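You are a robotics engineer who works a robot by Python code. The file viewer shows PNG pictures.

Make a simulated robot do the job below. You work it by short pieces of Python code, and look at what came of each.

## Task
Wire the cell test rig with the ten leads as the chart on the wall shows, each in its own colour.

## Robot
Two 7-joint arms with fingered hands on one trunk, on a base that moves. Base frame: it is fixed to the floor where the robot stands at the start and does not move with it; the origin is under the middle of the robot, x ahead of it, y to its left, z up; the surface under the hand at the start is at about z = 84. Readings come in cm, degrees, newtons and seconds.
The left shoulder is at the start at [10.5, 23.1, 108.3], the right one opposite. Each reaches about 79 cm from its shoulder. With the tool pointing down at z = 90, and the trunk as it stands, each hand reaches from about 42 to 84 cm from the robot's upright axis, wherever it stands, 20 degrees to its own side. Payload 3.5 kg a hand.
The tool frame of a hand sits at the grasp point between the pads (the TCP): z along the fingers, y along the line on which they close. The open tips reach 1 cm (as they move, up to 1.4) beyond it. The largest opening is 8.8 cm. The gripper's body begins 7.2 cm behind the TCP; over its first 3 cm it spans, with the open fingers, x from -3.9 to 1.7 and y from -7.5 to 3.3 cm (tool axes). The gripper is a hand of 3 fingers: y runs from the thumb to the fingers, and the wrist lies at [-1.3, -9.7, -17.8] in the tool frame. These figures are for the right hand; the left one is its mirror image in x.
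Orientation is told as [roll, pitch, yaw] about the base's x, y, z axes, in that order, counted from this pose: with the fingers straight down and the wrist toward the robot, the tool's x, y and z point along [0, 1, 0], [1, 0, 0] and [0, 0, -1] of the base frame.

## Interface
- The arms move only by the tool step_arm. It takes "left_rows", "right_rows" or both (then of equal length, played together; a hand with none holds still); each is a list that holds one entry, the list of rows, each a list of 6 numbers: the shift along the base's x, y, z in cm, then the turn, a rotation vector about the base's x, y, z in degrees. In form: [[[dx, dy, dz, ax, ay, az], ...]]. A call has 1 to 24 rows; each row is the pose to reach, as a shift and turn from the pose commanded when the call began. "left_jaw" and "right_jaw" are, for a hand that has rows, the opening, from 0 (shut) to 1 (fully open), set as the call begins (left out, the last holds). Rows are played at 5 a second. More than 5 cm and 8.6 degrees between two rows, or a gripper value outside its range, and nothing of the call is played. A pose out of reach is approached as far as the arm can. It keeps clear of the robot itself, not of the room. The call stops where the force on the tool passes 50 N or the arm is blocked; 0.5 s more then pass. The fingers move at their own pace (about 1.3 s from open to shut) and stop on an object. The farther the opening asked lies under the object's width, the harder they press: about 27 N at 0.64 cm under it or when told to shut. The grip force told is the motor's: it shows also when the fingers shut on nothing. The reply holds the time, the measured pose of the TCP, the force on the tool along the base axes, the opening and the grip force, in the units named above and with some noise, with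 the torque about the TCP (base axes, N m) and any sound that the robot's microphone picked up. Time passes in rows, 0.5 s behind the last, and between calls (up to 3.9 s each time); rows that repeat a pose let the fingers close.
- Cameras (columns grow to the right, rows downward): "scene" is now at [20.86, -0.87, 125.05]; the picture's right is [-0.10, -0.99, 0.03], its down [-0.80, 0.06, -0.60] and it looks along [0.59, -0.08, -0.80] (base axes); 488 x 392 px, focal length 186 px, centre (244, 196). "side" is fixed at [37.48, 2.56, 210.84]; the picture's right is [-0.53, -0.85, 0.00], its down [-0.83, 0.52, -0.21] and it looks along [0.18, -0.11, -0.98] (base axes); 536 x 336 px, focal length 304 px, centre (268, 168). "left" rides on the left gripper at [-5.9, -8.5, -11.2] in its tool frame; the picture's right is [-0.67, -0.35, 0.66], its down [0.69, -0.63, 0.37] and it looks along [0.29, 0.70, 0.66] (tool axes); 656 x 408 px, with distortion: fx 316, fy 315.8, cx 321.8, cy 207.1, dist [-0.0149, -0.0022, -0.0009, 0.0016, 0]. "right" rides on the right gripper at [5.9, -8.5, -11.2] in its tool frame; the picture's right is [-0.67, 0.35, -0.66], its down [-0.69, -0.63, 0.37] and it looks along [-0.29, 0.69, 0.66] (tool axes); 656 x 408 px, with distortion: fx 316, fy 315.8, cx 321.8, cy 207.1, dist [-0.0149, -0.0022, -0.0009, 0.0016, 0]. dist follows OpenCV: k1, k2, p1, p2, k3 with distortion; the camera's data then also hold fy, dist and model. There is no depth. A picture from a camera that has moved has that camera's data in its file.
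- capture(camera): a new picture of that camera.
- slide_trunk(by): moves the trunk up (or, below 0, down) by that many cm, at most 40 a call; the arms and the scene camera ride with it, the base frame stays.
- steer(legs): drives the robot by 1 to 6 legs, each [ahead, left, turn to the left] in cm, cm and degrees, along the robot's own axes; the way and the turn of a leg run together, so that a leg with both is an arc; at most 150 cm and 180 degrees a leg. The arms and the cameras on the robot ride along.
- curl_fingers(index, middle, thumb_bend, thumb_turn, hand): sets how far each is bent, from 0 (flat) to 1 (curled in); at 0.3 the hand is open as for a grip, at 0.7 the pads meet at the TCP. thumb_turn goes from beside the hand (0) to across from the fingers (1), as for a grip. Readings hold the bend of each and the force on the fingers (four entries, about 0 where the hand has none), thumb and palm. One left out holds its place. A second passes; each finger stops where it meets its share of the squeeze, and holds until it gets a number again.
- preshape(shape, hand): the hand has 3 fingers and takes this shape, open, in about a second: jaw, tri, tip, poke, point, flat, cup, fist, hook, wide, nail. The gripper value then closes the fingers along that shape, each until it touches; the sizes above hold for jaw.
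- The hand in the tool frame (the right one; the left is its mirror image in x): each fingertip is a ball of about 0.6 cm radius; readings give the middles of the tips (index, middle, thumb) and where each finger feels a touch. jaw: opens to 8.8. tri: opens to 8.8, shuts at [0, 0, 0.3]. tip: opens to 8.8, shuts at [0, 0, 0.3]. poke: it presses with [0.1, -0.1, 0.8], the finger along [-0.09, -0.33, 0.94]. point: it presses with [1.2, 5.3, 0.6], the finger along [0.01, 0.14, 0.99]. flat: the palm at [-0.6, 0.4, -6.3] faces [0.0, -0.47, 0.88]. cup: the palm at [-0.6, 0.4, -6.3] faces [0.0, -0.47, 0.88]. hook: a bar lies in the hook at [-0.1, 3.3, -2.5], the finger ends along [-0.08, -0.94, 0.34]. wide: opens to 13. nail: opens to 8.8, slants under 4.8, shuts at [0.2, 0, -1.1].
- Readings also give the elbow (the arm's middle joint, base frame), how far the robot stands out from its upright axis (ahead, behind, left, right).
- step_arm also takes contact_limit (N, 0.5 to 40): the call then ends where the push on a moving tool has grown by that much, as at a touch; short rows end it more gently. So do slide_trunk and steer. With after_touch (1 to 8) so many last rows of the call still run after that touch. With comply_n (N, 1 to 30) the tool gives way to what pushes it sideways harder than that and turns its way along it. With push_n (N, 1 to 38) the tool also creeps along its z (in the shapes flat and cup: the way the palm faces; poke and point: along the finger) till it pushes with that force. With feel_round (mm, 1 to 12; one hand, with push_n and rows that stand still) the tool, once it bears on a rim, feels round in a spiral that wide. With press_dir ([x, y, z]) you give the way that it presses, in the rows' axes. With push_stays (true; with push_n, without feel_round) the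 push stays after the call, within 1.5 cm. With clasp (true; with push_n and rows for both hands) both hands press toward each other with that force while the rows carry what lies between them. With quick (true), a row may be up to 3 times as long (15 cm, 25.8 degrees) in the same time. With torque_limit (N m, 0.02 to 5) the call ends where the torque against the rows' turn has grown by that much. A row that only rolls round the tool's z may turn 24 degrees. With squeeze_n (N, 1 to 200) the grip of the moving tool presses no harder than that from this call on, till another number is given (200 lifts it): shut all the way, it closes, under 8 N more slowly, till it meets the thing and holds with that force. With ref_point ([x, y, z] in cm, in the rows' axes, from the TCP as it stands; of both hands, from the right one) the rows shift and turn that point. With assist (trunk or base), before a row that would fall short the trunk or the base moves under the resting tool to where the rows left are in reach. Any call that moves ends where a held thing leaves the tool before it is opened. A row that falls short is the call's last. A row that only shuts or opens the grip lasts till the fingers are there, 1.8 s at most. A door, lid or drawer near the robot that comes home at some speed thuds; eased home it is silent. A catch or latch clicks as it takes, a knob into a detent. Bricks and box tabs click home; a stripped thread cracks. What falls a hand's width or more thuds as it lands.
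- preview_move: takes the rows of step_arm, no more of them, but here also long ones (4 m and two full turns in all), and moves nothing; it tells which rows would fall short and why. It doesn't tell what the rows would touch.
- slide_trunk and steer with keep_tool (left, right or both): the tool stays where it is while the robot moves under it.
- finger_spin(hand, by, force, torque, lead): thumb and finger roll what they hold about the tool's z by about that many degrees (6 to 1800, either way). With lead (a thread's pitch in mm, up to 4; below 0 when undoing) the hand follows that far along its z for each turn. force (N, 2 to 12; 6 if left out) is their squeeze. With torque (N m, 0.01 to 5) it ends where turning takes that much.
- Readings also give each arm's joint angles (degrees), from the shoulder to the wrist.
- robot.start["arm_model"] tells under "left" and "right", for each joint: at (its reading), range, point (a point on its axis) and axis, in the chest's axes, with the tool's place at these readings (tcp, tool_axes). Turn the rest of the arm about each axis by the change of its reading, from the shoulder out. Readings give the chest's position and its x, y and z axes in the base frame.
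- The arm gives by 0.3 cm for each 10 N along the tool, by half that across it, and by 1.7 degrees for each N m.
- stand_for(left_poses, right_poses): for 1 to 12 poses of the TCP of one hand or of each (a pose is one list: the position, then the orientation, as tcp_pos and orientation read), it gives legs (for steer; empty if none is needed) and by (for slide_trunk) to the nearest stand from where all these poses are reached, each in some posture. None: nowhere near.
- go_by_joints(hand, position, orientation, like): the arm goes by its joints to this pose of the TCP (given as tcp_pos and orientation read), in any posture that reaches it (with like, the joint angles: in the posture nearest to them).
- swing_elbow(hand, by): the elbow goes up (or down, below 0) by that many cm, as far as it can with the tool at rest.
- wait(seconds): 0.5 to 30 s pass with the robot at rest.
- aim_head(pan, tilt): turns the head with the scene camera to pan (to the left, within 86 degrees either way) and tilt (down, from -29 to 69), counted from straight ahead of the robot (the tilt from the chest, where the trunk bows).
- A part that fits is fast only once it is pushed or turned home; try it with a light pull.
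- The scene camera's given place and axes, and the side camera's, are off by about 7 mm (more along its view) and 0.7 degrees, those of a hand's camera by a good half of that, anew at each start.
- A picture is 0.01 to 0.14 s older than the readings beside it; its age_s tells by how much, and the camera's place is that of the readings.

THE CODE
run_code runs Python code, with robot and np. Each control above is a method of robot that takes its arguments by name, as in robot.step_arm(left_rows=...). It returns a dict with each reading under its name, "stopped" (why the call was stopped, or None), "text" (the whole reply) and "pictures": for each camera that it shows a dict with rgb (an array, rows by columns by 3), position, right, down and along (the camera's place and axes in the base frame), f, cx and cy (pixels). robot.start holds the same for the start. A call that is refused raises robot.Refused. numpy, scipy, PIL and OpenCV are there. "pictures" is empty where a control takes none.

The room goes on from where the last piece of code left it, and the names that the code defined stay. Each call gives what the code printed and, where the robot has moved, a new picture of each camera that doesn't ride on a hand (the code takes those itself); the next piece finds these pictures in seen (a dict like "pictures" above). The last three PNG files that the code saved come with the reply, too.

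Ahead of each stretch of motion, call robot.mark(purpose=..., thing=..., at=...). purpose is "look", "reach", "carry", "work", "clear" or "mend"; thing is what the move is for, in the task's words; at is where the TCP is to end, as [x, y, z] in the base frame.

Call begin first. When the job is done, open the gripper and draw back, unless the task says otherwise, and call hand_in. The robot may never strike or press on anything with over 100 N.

Request:
begin()

```text
The code runs in /workdir/runs/start0.
clock: 0.0
left_tcp_pos: [49.98, 29.9, 123.52]
left_orientation: [-0.1, 0.0, 0.1]
left_wrist_force: [0.4, -0.6, -0.5]
left_moment: [0.02, 0.0, 0.0]
left_gripper_width: 8.78
left_gripper_force: 0.0
left_shape: jaw
left_bend: [0.3, 0.3, 0.3, 0.97]
left_finger forces: [0.1, 0.0, 0.0, 0.0, 0.0, 0.1]
left_fingertips: [[-0.49, 4.86, 0.22], [0.94, 4.98, 0.31], [-0.03, -4.95, 0.09]]
left_joint angles: [121.6, 83.4, -52.2, 92.0, 140.4, -131.9, 86.4]
left_elbow: [25.46, 46.15, 121.55]
right_tcp_pos: [53.42, -13.34, 114.75]
right_orientation: [0.0, 0.1, 0.0]
right_wrist_force: [-0.5, -0.5, -0.2]
right_moment: [0.05, -0.02, 0.0]
right_gripper_width: 8.76
right_gripper_force: 0.0
right_shape: jaw
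right_bend: [0.3, 0.3, 0.3, 0.97]
right_finger forces: [0.0, 0.0, 0.0, 0.1, 0.2, 0.0]
right_fingertips: [[0.45, 4.92, 0.16], [-0.89, 5.0, 0.23], [-0.04, -5.07, 0.11]]
right_joint angles: [132.9, 67.4, -78.9, 101.2, -121.4, 104.8, -149.2]
right_elbow: [30.36, -38.85, 124.99]
trunk travel left (down, up): [-15.0, 30.5]
robot x, y, heading: [-0.35, 0.4, 0.1]
stands out: [59.9, 26.4, 53.0, 45.4]
chest position: [4.83, 0.05, 106.69]
chest axes: [[0.9694, -0.0001, -0.2455], [0.0, 1.0, -0.0005], [0.2455, 0.0005, 0.9694]]
head pan, tilt: [-5.8, 39.2]
at 0 s; pictures: scene, side
```

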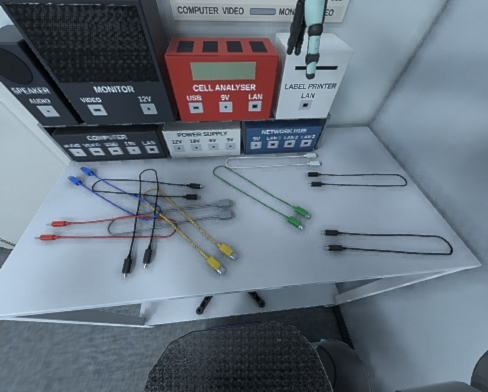

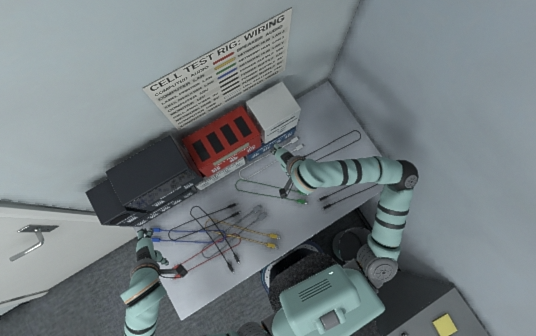

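```python
import numpy as np, cv2, os, json
from PIL import Image
print(os.getcwd())
st=robot.start
for k,v in st.items():
    if k not in('pictures','text'): print(k, v)
print(st['pictures'].keys())
for c,p in st['pictures'].items():
    print(c,{k:(v if k!='rgb' else v.shape) for k,v in p.items()})
def save(img,name,scale=1,crop=None):
    if isinstance(img,dict): img=img['rgb']
    img=np.asarray(img)
    if crop is not None:
        x0,y0,x1,y1=crop; img=img[y0:y1,x0:x1]
    if scale!=1: img=cv2.resize(img,None,fx=scale,fy=scale,interpolation=cv2.INTER_CUBIC)
    Image.fromarray(img.astype(np.uint8)).save(name)
save(st['pictures']['scene'],'scene0.png',3)
save(st['pictures']['side'],'side0.png',3)
print([m for m in dir(robot) if not m.startswith('_')])
```

```text
/workdir/runs/start0
stopped None
clock 0.0
left_tcp_pos [49.98, 29.9, 123.52]
left_orientation [-0.1, 0.0, 0.1]
left_wrist_force [0.4, -0.6, -0.5]
left_moment [0.02, 0.0, 0.0]
left_gripper_width 8.78
left_gripper_force 0.0
left_shape jaw
left_bend [0.3, 0.3, 0.3, 0.97]
left_finger forces [0.1, 0.0, 0.0, 0.0, 0.0, 0.1]
left_fingertips [[-0.49, 4.86, 0.22], [0.94, 4.98, 0.31], [-0.03, -4.95, 0.09]]
left_joint angles [121.6, 83.4, -52.2, 92.0, 140.4, -131.9, 86.4]
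left_elbow [25.46, 46.15, 121.55]
right_tcp_pos [53.42, -13.34, 114.75]
right_orientation [0.0, 0.1, 0.0]
right_wrist_force [-0.5, -0.5, -0.2]
right_moment [0.05, -0.02, 0.0]
right_gripper_width 8.76
right_gripper_force 0.0
right_shape jaw
right_bend [0.3, 0.3, 0.3, 0.97]
right_finger forces [0.0, 0.0, 0.0, 0.1, 0.2, 0.0]
right_fingertips [[0.45, 4.92, 0.16], [-0.89, 5.0, 0.23], [-0.04, -5.07, 0.11]]
right_joint angles [132.9, 67.4, -78.9, 101.2, -121.4, 104.8, -149.2]
right_elbow [30.36, -38.85, 124.99]
trunk travel left (down, up) [-15.0, 30.5]
robot x, y, heading [-0.35, 0.4, 0.1]
stands out [59.9, 26.4, 53.0, 45.4]
chest position [4.83, 0.05, 106.69]
chest axes [[0.9694, -0.0001, -0.2455], [0.0, 1.0, -0.0005], [0.2455, 0.0005, 0.9694]]
head pan, tilt [-5.8, 39.2]
arm_model {'left': {'at': [121.57, 83.44, -52.16, 91.96, 140.44, -131.87, 86.41], 'range': [[-66.0, 170.0], [-23.0, 147.0], [-147.0, 147.0], [2.0, 144.0], [-164.0, 164.0], [-164.0, 164.0], [-172.0, 172.0]], 'point': [[3.57, 17.25, 0.05], [5.25, 23.09, 2.96], [8.33, 30.42, 7.24], [16.37, 45.89, 19.44], [19.94, 42.71, 27.76], [25.39, 31.08, 42.35], [29.68, 31.09, 38.92]], 'axis': [[0.0013, -0.9552, -0.296], [-0.5266, -0.2523, 0.8118], [-0.3412, -0.812, -0.4736], [0.8935, -0.1237, -0.4317], [-0.28, 0.598, -0.751], [-0.9301, -0.0551, -0.363], [-0.7813, -0.0005, 0.6241]], 'slides': [False, False, False, False, False, False, False], 'tcp': [39.19, 29.82, 27.53], 'tool_axes': [[-0.0009, 1.0, -0.0003], [0.9687, 0.0009, 0.2484], [0.2484, 0.0, -0.9687]]}, 'right': {'at': [132.88, 67.45, -78.87, 101.22, -121.39, 104.81, -149.2], 'range': [[-66.0, 170.0], [-23.0, 147.0], [-147.0, 147.0], [2.0, 144.0], [-164.0, 164.0], [-164.0, 164.0], [-172.0, 172.0]], 'point': [[3.57, -17.35, 0.04], [5.02, -23.11, 3.24], [9.23, -28.58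, 9.06], [20.26, -39.07, 23.92], [24.76, -32.15, 28.81], [31.0, -14.75, 34.81], [35.29, -14.74, 31.37]], 'axis': [[-0.001, -0.9555, 0.295], [0.6832, -0.2161, -0.6975], [0.4661, -0.6063, 0.6444], [-0.7789, 0.0643, 0.6239], [0.321, 0.8955, 0.3084], [0.1135, 0.7445, -0.658], [0.7808, 0.0007, -0.6248]], 'slides': [False, False, False, False, False, False, False], 'tcp': [44.78, -13.46, 19.98], 'tool_axes': [[-0.0001, 1.0, 0.0009], [0.9689, -0.0001, 0.2476], [0.2476, 0.0009, -0.9689]]}}
dict_keys(['scene', 'right', 'left', 'side'])
scene {'position': array([ 20.86,  -0.87, 125.05]), 'right': array([-0.0979, -0.9949,  0.0253]), 'down': array([-0.7999,  0.0635, -0.5968]), 'along': array([ 0.5921, -0.0787, -0.802 ]), 'f': 186.3, 'cx': 244.0, 'cy': 196.0, 'age_s': 0.036, 'rgb': (392, 488, 3)}
right {'position': array([ 45.09,  -7.43, 125.92]), 'right': array([ 0.3479, -0.6693,  0.6565]), 'down': array([-0.6304, -0.6854, -0.3646]), 'along': array([ 0.6939, -0.287 , -0.6604]), 'f': 316.0, 'cx': 321.8, 'cy': 207.1, 'fy': 315.8, 'dist': array([-0.0149, -0.0022, -0.0009,  0.0016,  0.    ]), 'model': 'radial', 'age_s': 0.038, 'rgb': (408, 656, 3)}
left {'position': array([ 41.51,  24.15, 134.67]), 'right': array([-0.3475, -0.6719, -0.654 ]), 'down': array([-0.6314,  0.6834, -0.3666]), 'along': array([ 0.6933,  0.2855, -0.6617]), 'f': 316.0, 'cx': 321.8, 'cy': 207.1, 'fy': 315.8, 'dist': array([-0.0149, -0.0022, -0.0009,  0.0016,  0.    ]), 'model': 'radial', 'age_s': 0.034, 'rgb': (408, 656, 3)}
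side {'position': array([ 37.48,   2.56, 210.84]), 'right': array([-0.5291, -0.8486,  0.    ]), 'down': array([-0.8302,  0.5176, -0.2069]), 'along': array([ 0.1756, -0.1095, -0.9784]), 'f': 304.1, 'cx': 268.0, 'cy': 168.0, 'age_s': 0.066, 'rgb': (336, 536, 3)}
['Refused', 'start']
at 0 s; pictures: scene0.png, side0.png
```

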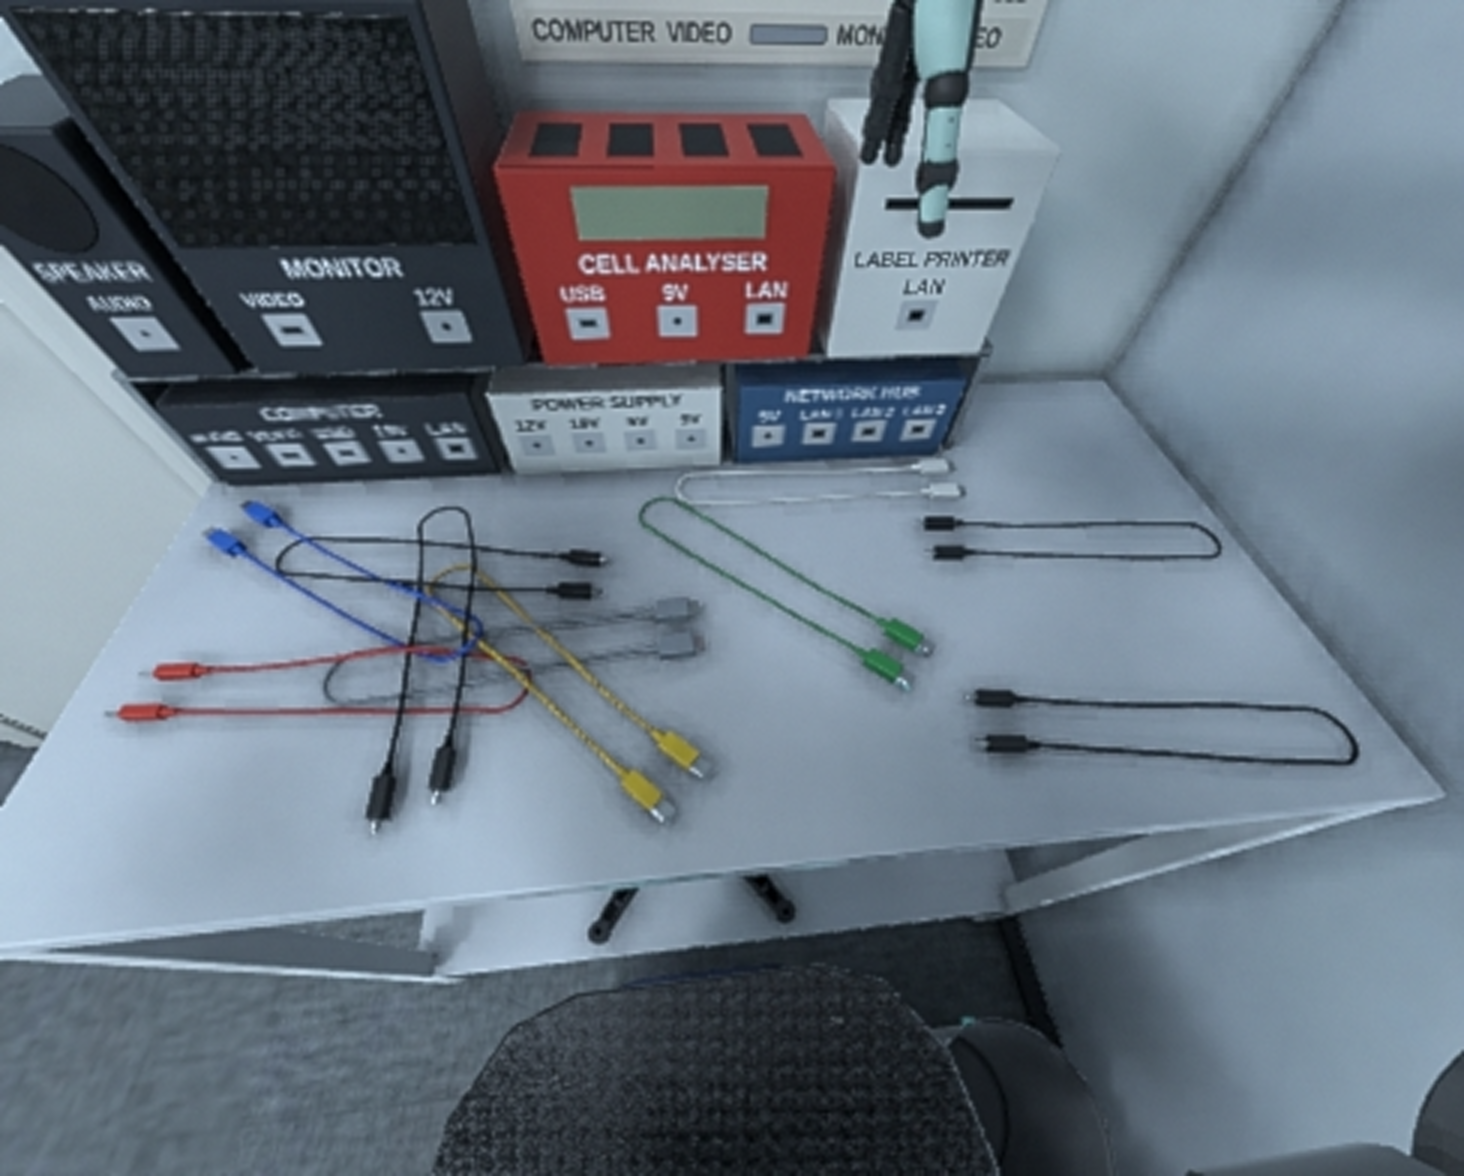

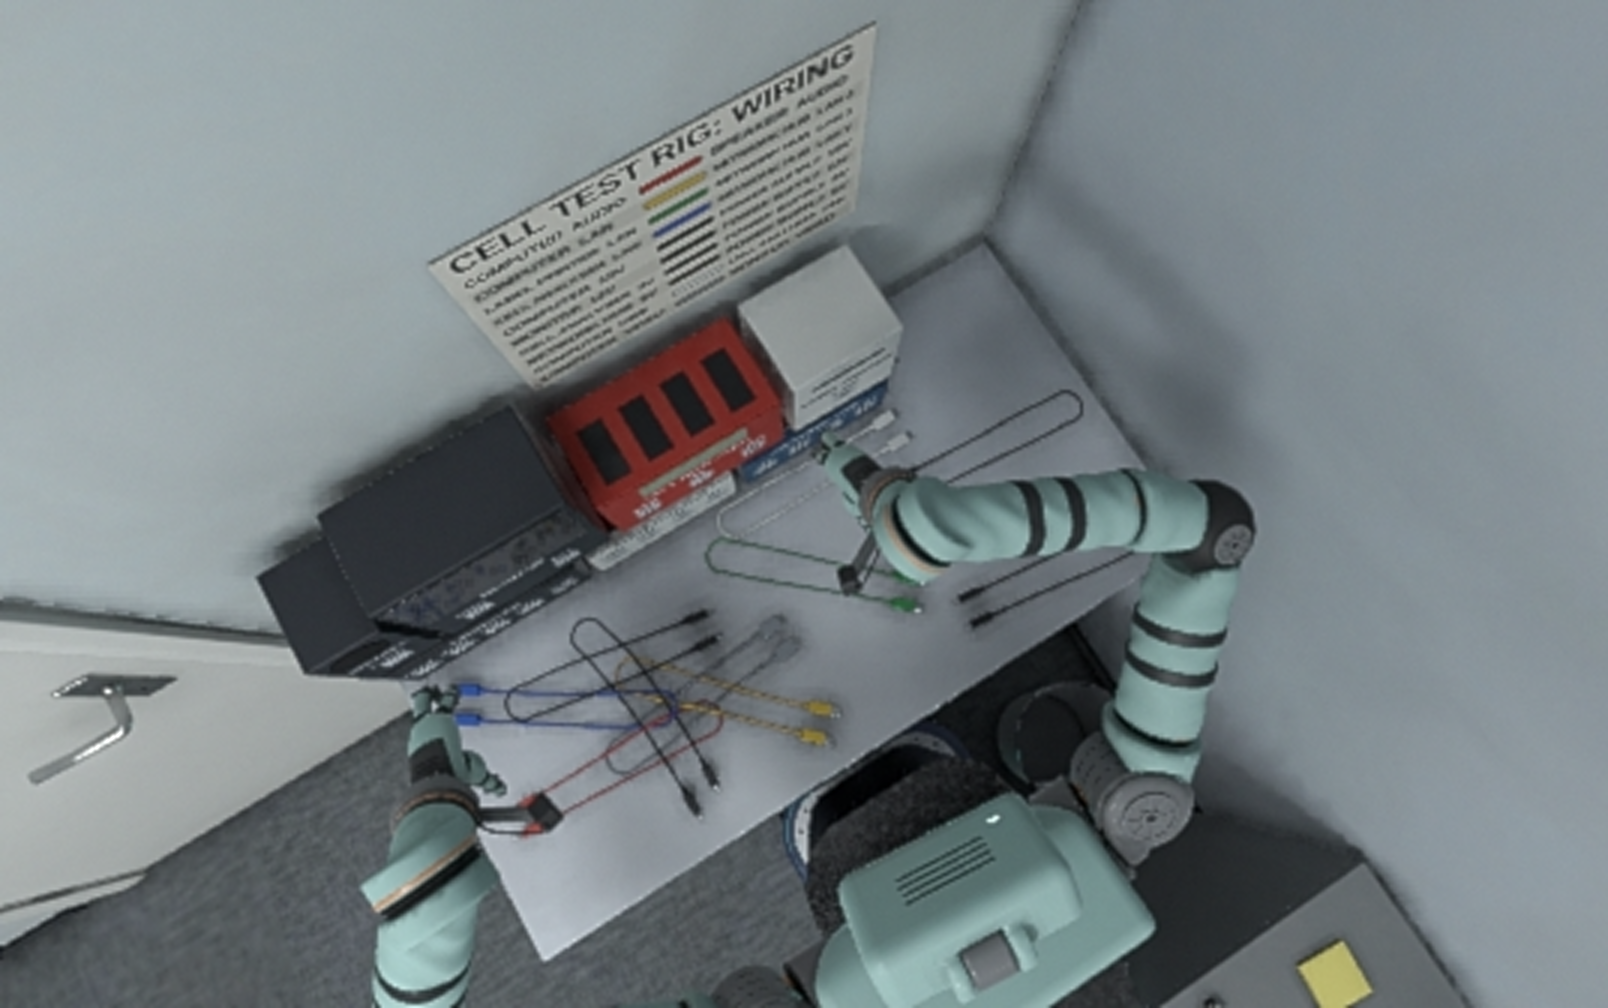

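```python
save(st['pictures']['left'],'left0.png',2)
save(st['pictures']['right'],'right0.png',2)
save(st['pictures']['side'],'side0c.png',8,(135,0,300,135))
```

```text
at 0 s; pictures: left0.png, right0.png, side0c.png
```

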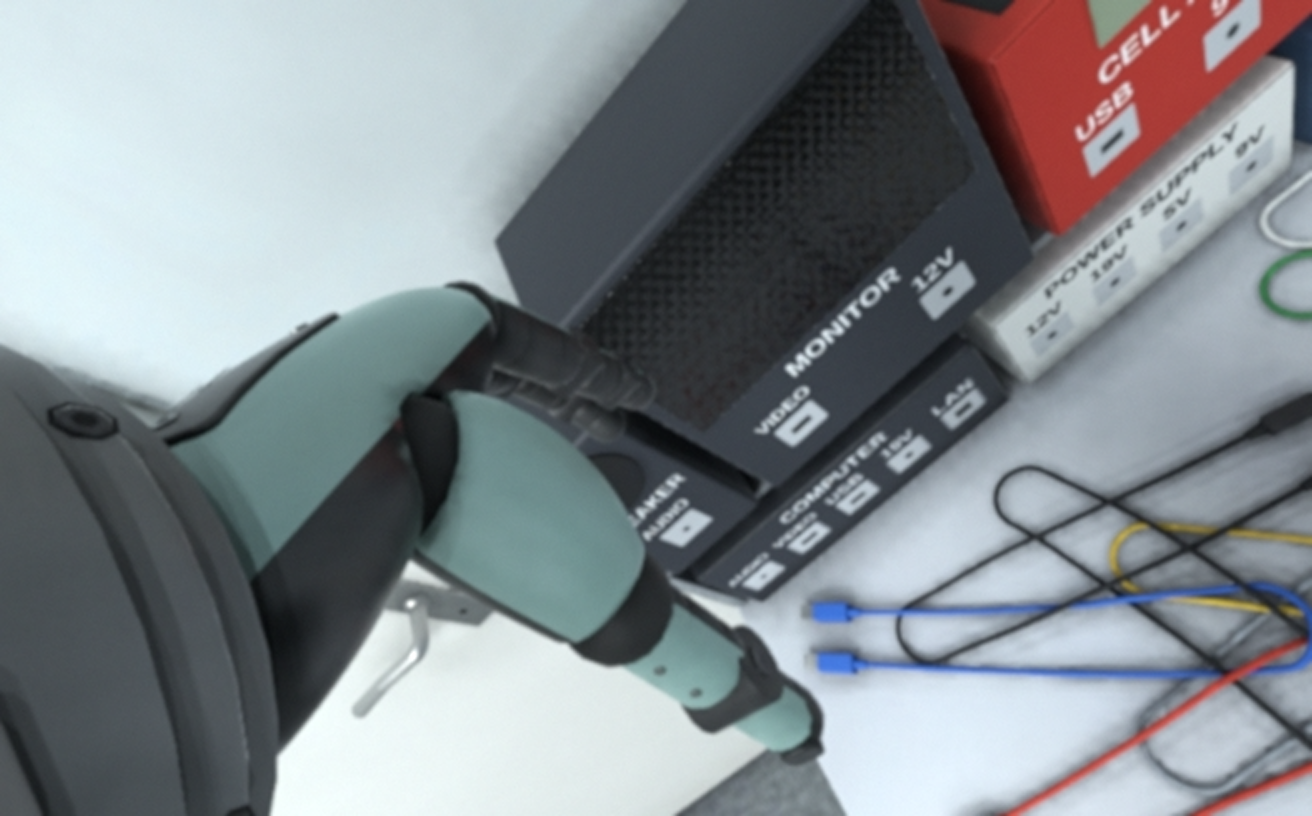

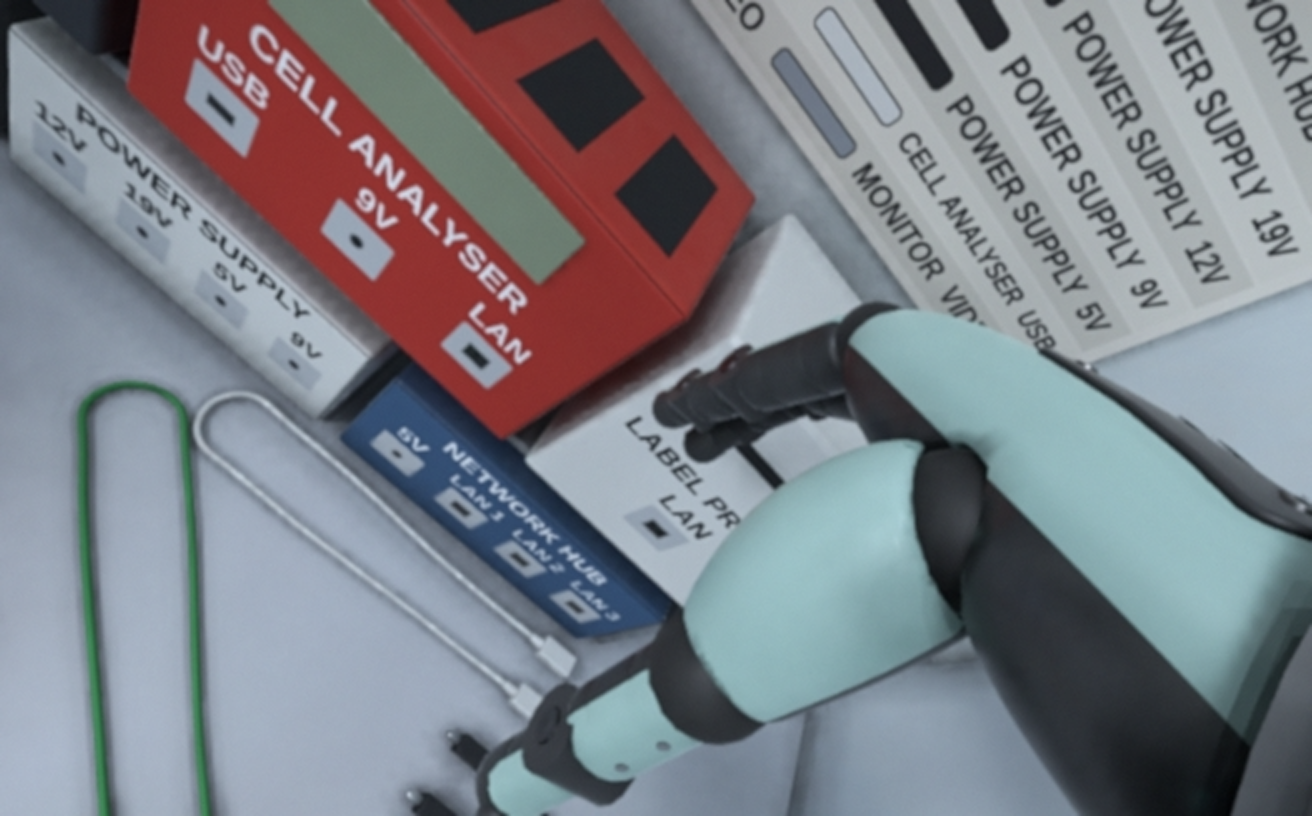

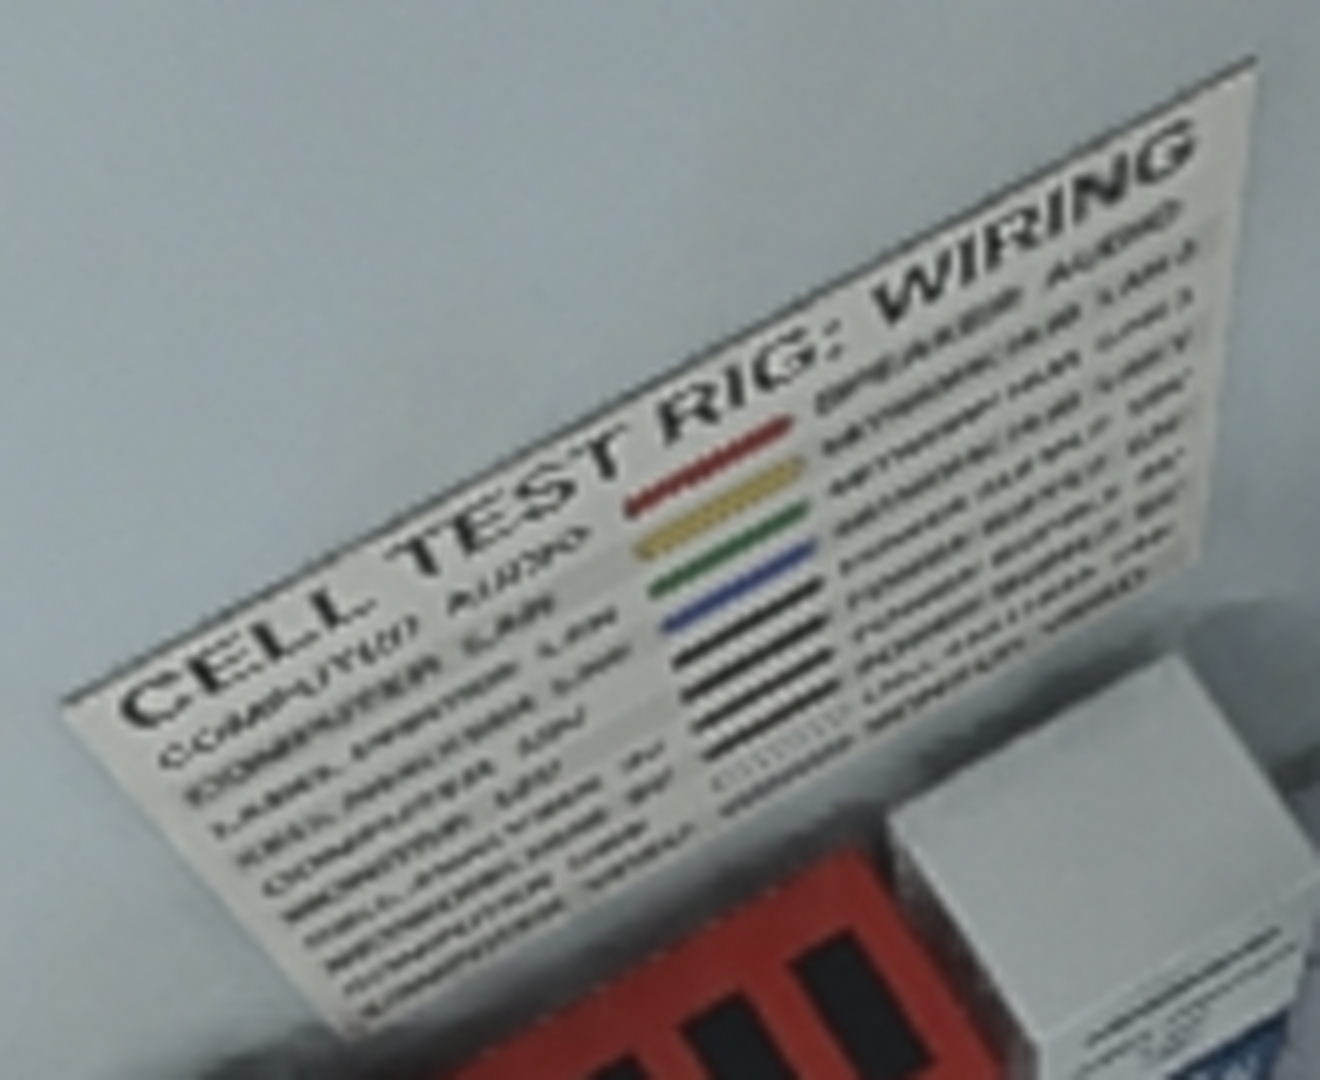

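```python
import time, pickle
from scipy.spatial.transform import Rotation as Rot
from scipy.optimize import least_squares
np.set_printoptions(precision=2,suppress=True,linewidth=160)
def cap(c,n=1):
    ps=[]
    for i in range(n):
        r=robot.capture(camera=c); ps.append(r['pictures'][c])
    p=dict(ps[-1]); p['rgb']=np.mean([q['rgb'].astype(float) for q in ps],0).clip(0,255).round().astype(np.uint8)
    p['position']=np.mean([q['position'] for q in ps],0)
    for k in('right','down','along'): p[k]=np.mean([q[k] for q in ps],0)
    p['r']={k:v for k,v in r.items() if k!='pictures'}
    p['spread']=np.std([q['position'] for q in ps],0)
    return p
t=time.time()
P0={c:cap(c,6) for c in('scene','side','left','right')}
print(time.time()-t)
for c,p in P0.items(): print(c,p['position'],p['spread'],p['along'])
print(P0['right']['r']['text'])
save(P0['scene'],'a.png',6,(20,155,250,290))
save(P0['scene'],'b.png',6,(200,140,470,270))
save(P0['scene'],'c.png',5,(10,70,340,165))
```

```text
13.324063062667847
scene [ 20.86  -0.87 125.05] [0. 0. 0.] [ 0.59 -0.08 -0.8 ]
side [ 37.48   2.56 210.84] [0. 0. 0.] [ 0.18 -0.11 -0.98]
left [ 41.51  24.15 134.67] [0. 0. 0.] [ 0.69  0.29 -0.66]
right [ 45.09  -7.43 125.92] [0. 0. 0.] [ 0.69 -0.29 -0.66]
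taken
at 0 s; pictures: a.png, b.png, c.png
```

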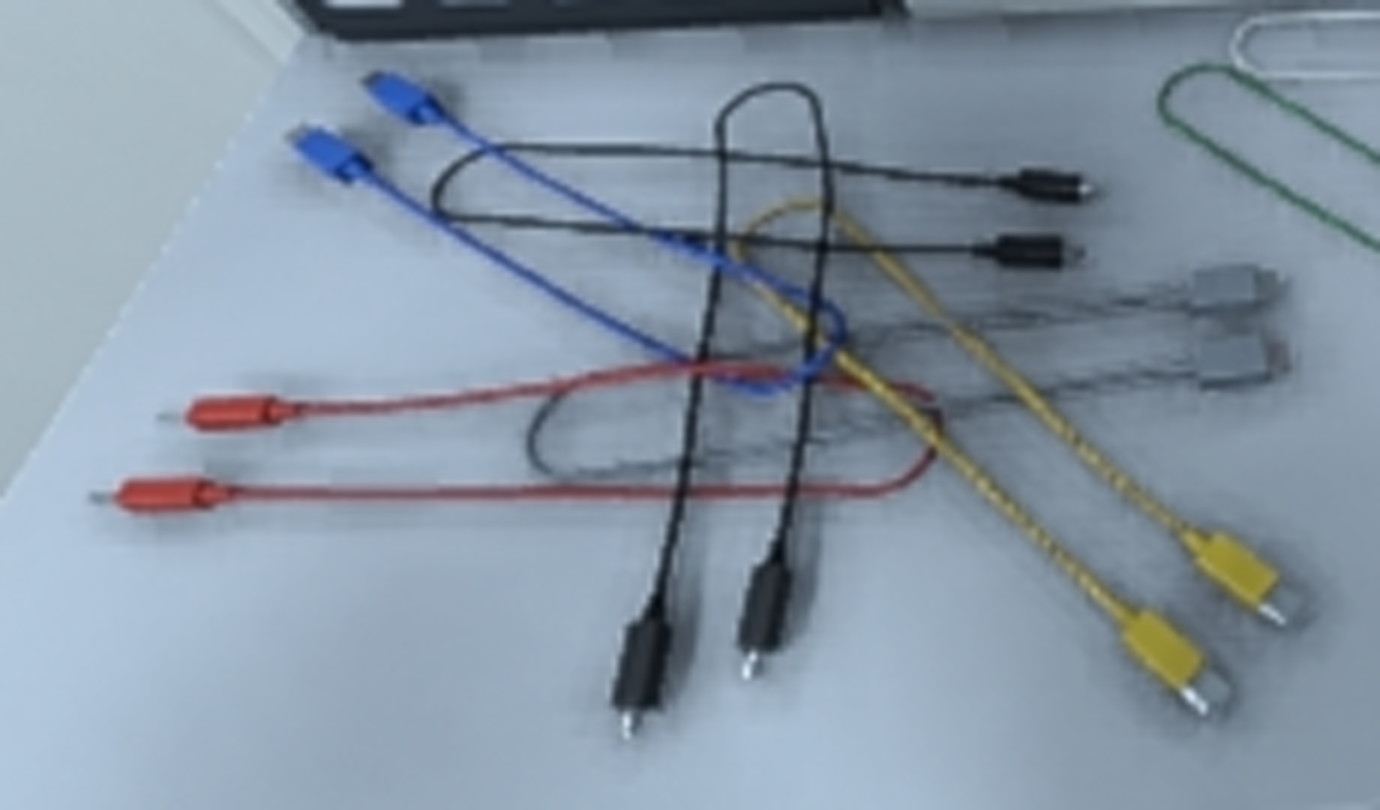

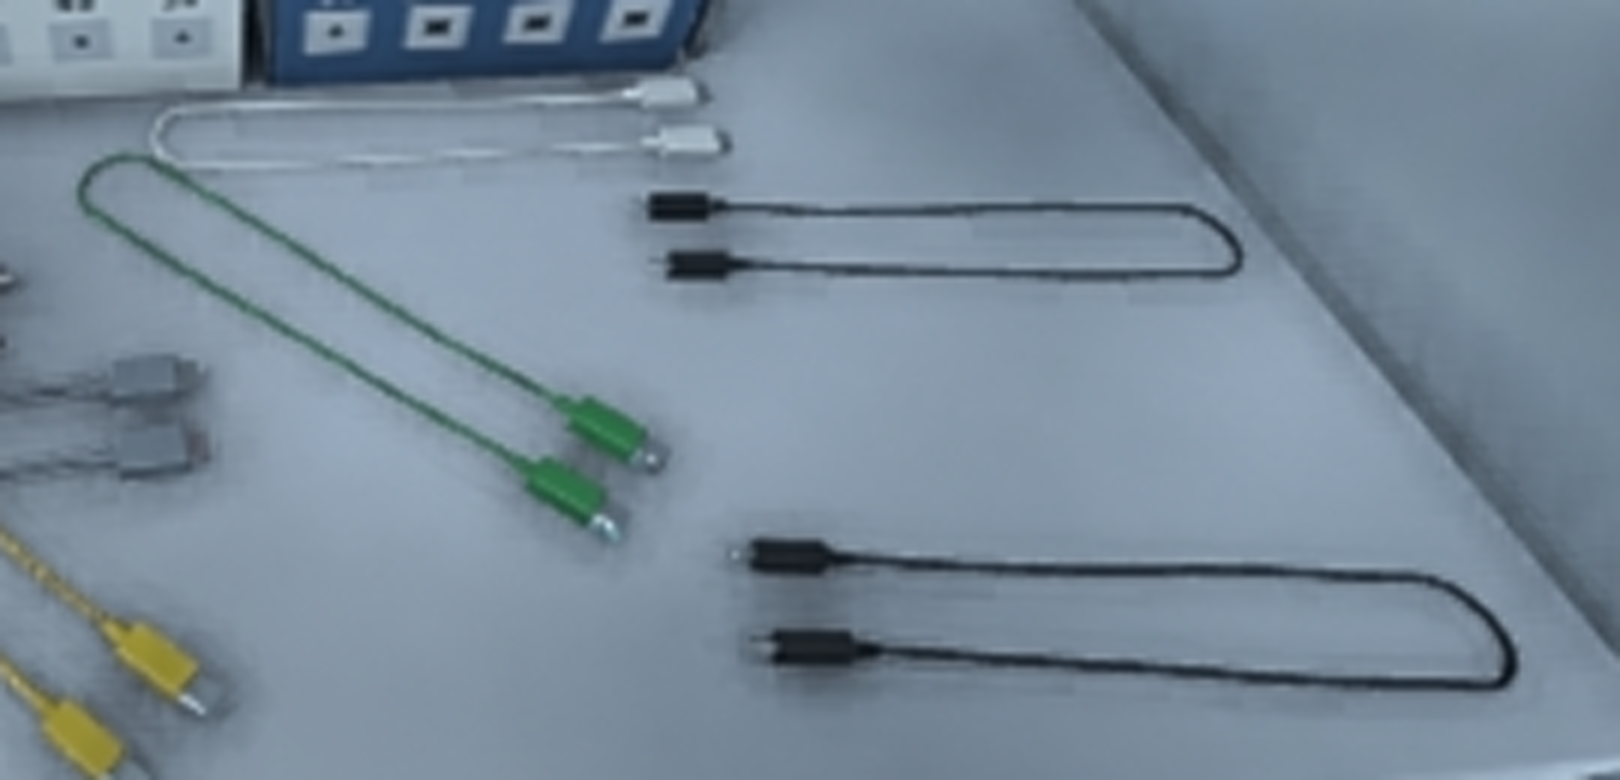

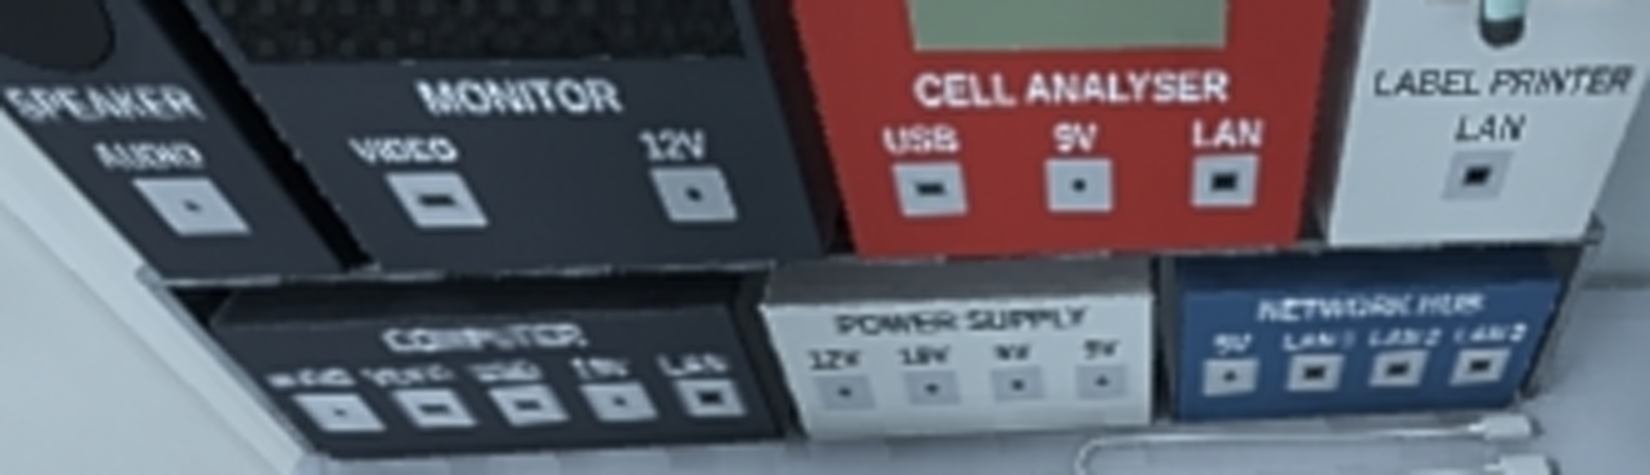

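```python
def camR(p):
    R=np.array([p['right'],p['down'],p['along']],float).T
    u,s,vt=np.linalg.svd(R); return u@vt
def Kd(p):
    K=np.array([[p['f'],0,p['cx']],[0,p.get('fy',p['f']),p['cy']],[0,0,1.]])
    return K,np.array(p.get('dist',np.zeros(5)),float)
def proj(p,X):
    X=np.atleast_2d(np.asarray(X,float)); Xc=(X-p['position'])@camR(p)
    K,d=Kd(p); x=Xc[:,0]/Xc[:,2]; y=Xc[:,1]/Xc[:,2]; r2=x*x+y*y
    k=1+d[0]*r2+d[1]*r2*r2
    xd=x*k+2*d[2]*x*y+d[3]*(r2+2*x*x); yd=y*k+d[2]*(r2+2*y*y)+2*d[3]*x*y
    return np.c_[K[0,0]*xd+K[0,2],K[1,1]*yd+K[1,2]]
def ray(p,uv):
    K,d=Kd(p); uv=np.atleast_2d(np.asarray(uv,float))
    n=cv2.undistortPoints(uv.reshape(-1,1,2),K,d).reshape(-1,2)
    v=np.c_[n,np.ones(len(n))]@camR(p).T
    return v/np.linalg.norm(v,axis=1,keepdims=True)
def onplane(p,uv,val,ax=2):
    v=ray(p,uv); t=(val-p['position'][ax])/v[:,ax]
    return p['position']+v*t[:,None]
def tri(obs):
    A=np.zeros((3,3));b=np.zeros(3)
    for p,uv in obs:
        v=ray(p,uv)[0]; M=np.eye(3)-np.outer(v,v); A+=M; b+=M@p['position']
    X=np.linalg.solve(A,b)
    return X,[np.round(proj(p,X)[0]-uv,1) for p,uv in obs]
def darkc(p,uv,r=4,it=3):
    g=p['rgb'].astype(float).mean(2); u,v=uv
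    for i in range(it):
        x0,y0=int(round(u)),int(round(v)); ys,xs=np.mgrid[y0-r:y0+r+1,x0-r:x0+r+1]
        m=((xs-u)**2+(ys-v)**2)<=r*r
        w=g[ys,xs]; lo=w[m].min(); hi=np.percentile(w[m],75)
        ww=np.clip((hi-(hi-lo)*0.25)-w,0,None)*m
        u,v=(ww*xs).sum()/ww.sum(),(ww*ys).sum()/ww.sum()
    return np.array([u,v])
sc={'spk':(192,206),'monV':(437,201),'mon12':(694,193),'anU':(930,189),'an9':(1079,185),'anL':(1224,181),'prL':(1477,175),
    'cA':(339,412),'cV':(435,408),'cU':(528,405),'c19':(619,401),'cL':(710,397),'p12':(845,391),'p19':(932,388),'p5':(1017,384),'p9':(1102,381),
    'h5':(1230,376),'h1':(1315,372),'h2':(1397,369),'h3':(1479,365)}
sc={k:np.array([(v[0]+.5)/5-.5+10,(v[1]+.5)/5-.5+70]) for k,v in sc.items()}
le={'spk':(687,527),'monV':(802,423),'mon12':(948,291),'anU':(1112,142),'an9':(1233,31),'cA':(762,576),'cV':(810,537),'cU':(857,497),'c19':(908,455),'cL':(962,409),'p12':(1051,334),'p19':(1114,282),'p5':(1181,226),'p9':(1251,166)}
ri={'anU':(221,108),'an9':(357,241),'anL':(476,356),'prL':(656,528),'p12':(59,158),'p19':(142,232),'p5':(221,300),'p9':(293,364),'h5':(397,454),'h1':(461,509),'h2':(520,559),'h3':(576,606)}
le={k:(np.array(v)+.5)/2-.5 for k,v in le.items()}; ri={k:(np.array(v)+.5)/2-.5 for k,v in ri.items()}
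OB0={'scene':{k:darkc(P0['scene'],v,2 if k[0] in 'cph' and k!='prL' else 3) for k,v in sc.items()},
     'left':{k:darkc(P0['left'],v,3 if k[0]=='c' else 4) for k,v in le.items()},
     'right':{k:darkc(P0['right'],v,5 if k[0] in 'ph' and k!='prL' else 8) for k,v in ri.items()}}
for k in sc:
    obs=[(P0[c],OB0[c][k]) for c in OB0 if k in OB0[c]]
    print(k,*tri(obs),[np.round(OB0[c][k]-d[k],1) for c,d in(('scene',sc),('left',le),('right',ri)) if k in d])
```

```text
spk [ 66.07  39.72 101.14] [array([-1.8,  1.1]), array([ 0.3, -3.2])] [array([-0.1, -0. ]), array([-0.5,  0.7])]
monV [ 66.08  29.01 101.07] [array([-1.3,  1.2]), array([ 0. , -3.2])] [array([-0. , -0.2]), array([0.1, 0. ])]
mon12 [ 66.16  17.42 100.94] [array([-1.1,  1.5]), array([ 0. , -3.7])] [array([-0.1,  0.2]), array([-0.3, -0. ])]
anU [ 65.97   6.22 100.89] [array([-1.1,  1.8]), array([ 1.5, -3.7]), array([ 1.6, -1.5])] [array([ 0., -0.]), array([-0.3, -0.3]), array([-0.5,  0.6])]
an9 [ 66.01  -1.16 100.82] [array([-0.5,  2. ]), array([ 1.7, -4.3]), array([ 0.5, -2.6])] [array([-0. , -0.1]), array([-0.2, -0.3]), array([-0.5, -0. ])]
anL [ 65.03  -8.56 101.76] [array([0.8, 0.2]), array([-1.1, -1.9])] [array([0. , 0.1]), array([-0.3, -0. ])]
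prL [ 64.63 -21.18 102.08] [array([ 1.3, -0.3]), array([-2.2, -2. ])] [array([-0.1,  0.1]), array([-0.4,  0.3])]
cA [65.75 40.98 89.34] [array([-1.8,  1.2]), array([ 0.3, -3.4])] [array([0.1, 0. ]), array([1.4, 1. ])]
cV [65.99 36.03 89.14] [array([-1.3,  1. ]), array([ 0.1, -2.7])] [array([-0.1,  0.2]), array([0., 0.])]
cU [66.15 31.14 88.94] [array([-1.5,  1.2]), array([ 0.1, -3.4])] [array([ 0.2, -0. ]), array([0. , 0.4])]
c19 [66.07 26.07 89.01] [array([-1.3,  1.2]), array([ 0.1, -3.2])] [array([ 0.1, -0. ]), array([ 0.4, -0.2])]
cL [66.1  21.06 88.96] [array([-1.2,  1.3]), array([ 0.1, -3.5])] [array([-0.1,  0. ]), array([0.3, 0.3])]
p12 [65.82 13.33 88.98] [array([-1. ,  1.7]), array([ 1.6, -2.9]), array([ 1.8, -2.4])] [array([-0.1,  0.2]), array([0.4, 0.4]), array([-0.4,  0.1])]
p19 [65.84  8.27 88.92] [array([-0.8,  1.8]), array([ 1.7, -3.2]), array([ 1.3, -2.7])] [array([-0.1, -0. ]), array([ 0.3, -0.1]), array([-0., -0.])]
p5 [65.86  3.19 88.86] [array([-0.6,  1.9]), array([ 1.9, -3.5]), array([ 0.9, -3. ])] [array([0.1, 0.1]), array([-0. , -0.2]), array([-0.5,  0.3])]
p9 [65.86 -1.88 88.83] [array([-0.4,  1.9]), array([ 2.1, -3.8]), array([ 0.4, -3.3])] [array([-0.1,  0. ]), array([-0.,  0.]), array([0.1, 0.2])]
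h5 [64.46 -9.66 90.58] [array([0.9, 0.1]), array([-1.2, -1.8])] [array([-0.1, -0.1]), array([-1.1,  0.5])]
h1 [ 64.59 -14.71  90.51] [array([1. , 0.1]), array([-1.4, -1.8])] [array([-0.2,  0. ]), array([-0.6, -0.2])]
h2 [ 64.51 -19.71  90.56] [array([ 1. , -0.1]), array([-1.6, -1.7])] [array([0. , 0.1]), array([-0.7,  0.3])]
h3 [ 64.34 -24.64  90.79] [array([ 1.1, -0.2]), array([-1.8, -1.7])] [array([0.1, 0. ]), array([-0.9,  0.7])]
at 0 s; pictures: none, as the robot has not moved
```

```python
def corr(p,e):
    # e: 3 shift (cm, camera axes), 3 turn (deg, camera axes)
    R=camR(p); R2=R@Rot.from_rotvec(np.radians(e[3:6])).as_matrix()
    q=dict(p); q['position']=np.array(p['position'])+R@e[:3]; q['right'],q['down'],q['along']=R2.T
    return q
names=list(sc); upper=names[:7]
# table points (plug body centres), scene / side / left
def px(u,v,s,o=(0,0)): return np.array([(u+.5)/s-.5+o[0],(v+.5)/s-.5+o[1]])
TP={'blue1':{'scene':px(398,96,6,(20,155)),'left':px(831,611,2),'side':px(468,690,3)},
    'blue2':{'scene':px(327,152,6,(20,155)),'left':px(836,663,2),'side':px(466,719,3)},
    'white1':{'scene':px(668,93,6,(200,140)),'right':px(555,657,2),'side':px(881,420,3)},
    'white2':{'scene':px(690,141,6,(200,140)),'side':px(897,441,3)},
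    'yel1':{'scene':px(1240,570,6,(20,155)),'side':px(819,708,3)},
    'yel2':{'scene':px(1163,648,6,(20,155)),'side':px(812,737,3)},
    'grn2':{'scene':px(566,491,6,(200,140)),'side':px(903,604,3)},
    'A1':{'scene':px(642,664,6,(20,155)),'side':px(692,800,3)},
    'A2':{'scene':px(766,606,6,(20,155)),'side':px(710,773,3)},
    'B1':{'scene':px(1050,186,6,(20,155)),'side':px(697,617,3)},
    'B2':{'scene':px(1031,251,6,(20,155)),'side':px(705,642,3)},
    'D1':{'scene':px(790,555,6,(200,140)),'side':px(969,594,3)},
    'D2':{'scene':px(812,647,6,(200,140)),'side':px(982,619,3)}}
tn=list(TP); cams=['scene','left','right','side']
def unpack(x):
    E={c:x[6*i:6*i+6] for i,c in enumerate(cams)}
    x0,k,zu,zl,zt=x[24:29]; ys=x[29:49]
    S={n:np.array([x0+k*y,y,zu if n in upper else zl]) for n,y in zip(names,ys)}
    T={n:np.r_[x[49+2*i:51+2*i],zt] for i,n in enumerate(tn)}
    return E,S,T
def res(x):
    E,S,T=unpack(x); r=[]
    Q={c:corr(P0[c],E[c]) for c in cams}
    for c in OB0:
        for k,uv in OB0[c].items(): r+=list((proj(Q[c],S[k])[0]-uv)/0.3)
    for k,o in TP.items():
        for c,uv in o.items(): r+=list((proj(Q[c],T[k])[0]-uv)/0.7)
    for c in cams:
        s=1 if c in('scene','side') else .55
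        r+=list(E[c]/(s*np.array([.4,.4,.7,.4,.4,.4])))
    return np.array(r)
x0=np.r_[np.zeros(24),66,0,101,89,84.7,[40,29,17,6,-1,-9,-21,41,36,31,26,21,13,8,3,-2,-10,-15,-20,-25],np.ravel([onplane(P0['scene'],TP[n]['scene'],84.7)[0,:2] for n in tn])]
s=least_squares(res,x0,loss='soft_l1'); E,S,T=unpack(s.x)
print(np.sqrt(np.mean(s.fun**2)),s.x[24:29]); 
for c in cams: print(c,E[c])
for k in S: print(k,S[k])
for k in T: print(k,T[k])
def ortho(p,z,xr=(15,75),yr=(-70,55),ppc=12):
    xs=np.arange(xr[1],xr[0],-1/ppc); ys=np.arange(yr[1],yr[0],-1/ppc)
    Y,X=np.meshgrid(ys,xs); pts=np.c_[X.ravel(),Y.ravel(),np.full(X.size,z)]
    uv=proj(p,pts); dep=(pts-p['position'])@camR(p)[:,2]; uv[dep<1]=-100
    uv=uv.reshape(*X.shape,2).astype(np.float32)
    return cv2.remap(p['rgb'],uv[...,0],uv[...,1],cv2.INTER_CUBIC)
def grid(im,xr,yr,ppc,step=10):
    im=im.copy()
    for x in np.arange(np.ceil(xr[0]/step)*step,xr[1],step):
        r=int(round((xr[1]-x)*ppc)); im[r]=im[r]*0.6+np.array([255,255,0])*0.4; cv2.putText(im,'%g'%x,(2,r-2),0,.45,(255,0,255),1)
    for y in np.arange(np.ceil(yr[0]/step)*step+step,yr[1],step):
        c=int(round((yr[1]-y)*ppc)); im[:,c]=im[:,c]*0.6+np.array([255,255,0])*0.4; cv2.putText(im,'%g'%y,(c+2,12),0,.45,(255,0,255),1)
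    return im
xr,yr=(10,85),(-72,58)
save(grid(ortho(corr(P0['scene'],E['scene']),84.3,xr,yr,12),xr,yr,12),'a.png')
save(grid(ortho(corr(P0['side'],E['side']),84.3,(-40,85),(-90,70),8),(-40,85),(-90,70),8),'b.png')
```

```text
0.5612045665223563 [ 66.42   0.   100.26  87.81  84.71]
scene [ 0.01  0.61 -0.85 -0.6   0.32  0.04]
left [-0.08 -0.05 -0.27  0.16 -0.05 -0.12]
right [-0.02 -0.1   0.89  0.01  0.04 -0.08]
side [ 0.21  0.03  0.54 -0.06  0.42 -0.05]
spk [ 66.52  40.39 100.26]
monV [ 66.5   29.33 100.26]
mon12 [ 66.47  17.44 100.26]
anU [ 66.44   5.99 100.26]
an9 [ 66.42  -1.51 100.26]
anL [ 66.4   -9.   100.26]
prL [ 66.37 -22.46 100.26]
cA [66.53 41.86 87.81]
cV [66.51 36.62 87.81]
cU [66.5  31.54 87.81]
c19 [66.49 26.32 87.81]
cL [66.48 21.18 87.81]
p12 [66.46 13.28 87.81]
p19 [66.44  8.08 87.81]
p5 [66.43  2.9  87.81]
p9 [66.42 -2.28 87.81]
h5 [ 66.4  -10.26  87.81]
h1 [ 66.39 -15.65  87.81]
h2 [ 66.37 -21.01  87.81]
h3 [ 66.36 -26.42  87.81]
blue1 [61.9  39.57 84.71]
blue2 [58.45 41.54 84.71]
white1 [ 64.06 -28.41  84.71]
white2 [ 60.27 -28.51  84.71]
yel1 [34.82  0.52 84.71]
yel2 [32.22  3.35 84.71]
grn2 [ 40.45 -16.52  84.71]
A1 [33.42 21.28 84.71]
A2 [35.11 17.46 84.71]
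B1 [53.89  8.41 84.71]
B2 [50.27  9.09 84.71]
D1 [ 36.84 -24.85  84.71]
D2 [ 33.09 -24.28  84.71]
Traceback (most recent call last):
  File "code5", line 61, in <module>
    save(grid(ortho(corr(P0['scene'],E['scene']),84.3,xr,yr,12),xr,yr,12),'a.png')
         ~~~~^^^^^^^^^^^^^^^^^^^^^^^^^^^^^^^^^^^^^^^^^^^^^^^^^^^^^^^^^^^^
  File "code5", line 56, in grid
    r=int(round((xr[1]-x)*ppc)); im[r]=im[r]*0.6+np.array([255,255,0])*0.4; cv2.putText(im,'%g'%x,(2,r-2),0,.45,(255,0,255),1)
                                       ~~^^^
IndexError: index 900 is out of bounds for axis 0 with size 900
at 0 s; pictures: none, as the robot has not moved
```

```python
def grid(im,xr,yr,ppc,step=10):
    im=im.copy()
    for x in np.arange(np.ceil(xr[0]/step)*step,xr[1],step):
        r=int(round((xr[1]-x)*ppc))
        if 0<=r<im.shape[0]: im[r]=im[r]*0.7+np.array([255,255,0])*0.3; cv2.putText(im,'%g'%x,(2,r-2),0,.45,(255,0,255),1)
    for y in np.arange(np.ceil(yr[0]/step)*step,yr[1],step):
        c=int(round((yr[1]-y)*ppc))
        if 0<=c<im.shape[1]: im[:,c]=im[:,c]*0.7+np.array([255,255,0])*0.3; cv2.putText(im,'%g'%y,(c+2,12),0,.45,(255,0,255),1)
    return im
xr,yr=(10,85),(-72,58)
save(grid(ortho(corr(P0['scene'],E['scene']),84.3,xr,yr,12),xr,yr,12),'a.png')
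save(grid(ortho(corr(P0['side'],E['side']),84.3,(-40,85),(-90,70),8),(-40,85),(-90,70),8),'b.png')
save(P0['left'],'c.png',5,(390,200,656,408))
```

```text
at 0 s; pictures: a.png, b.png, c.png
```

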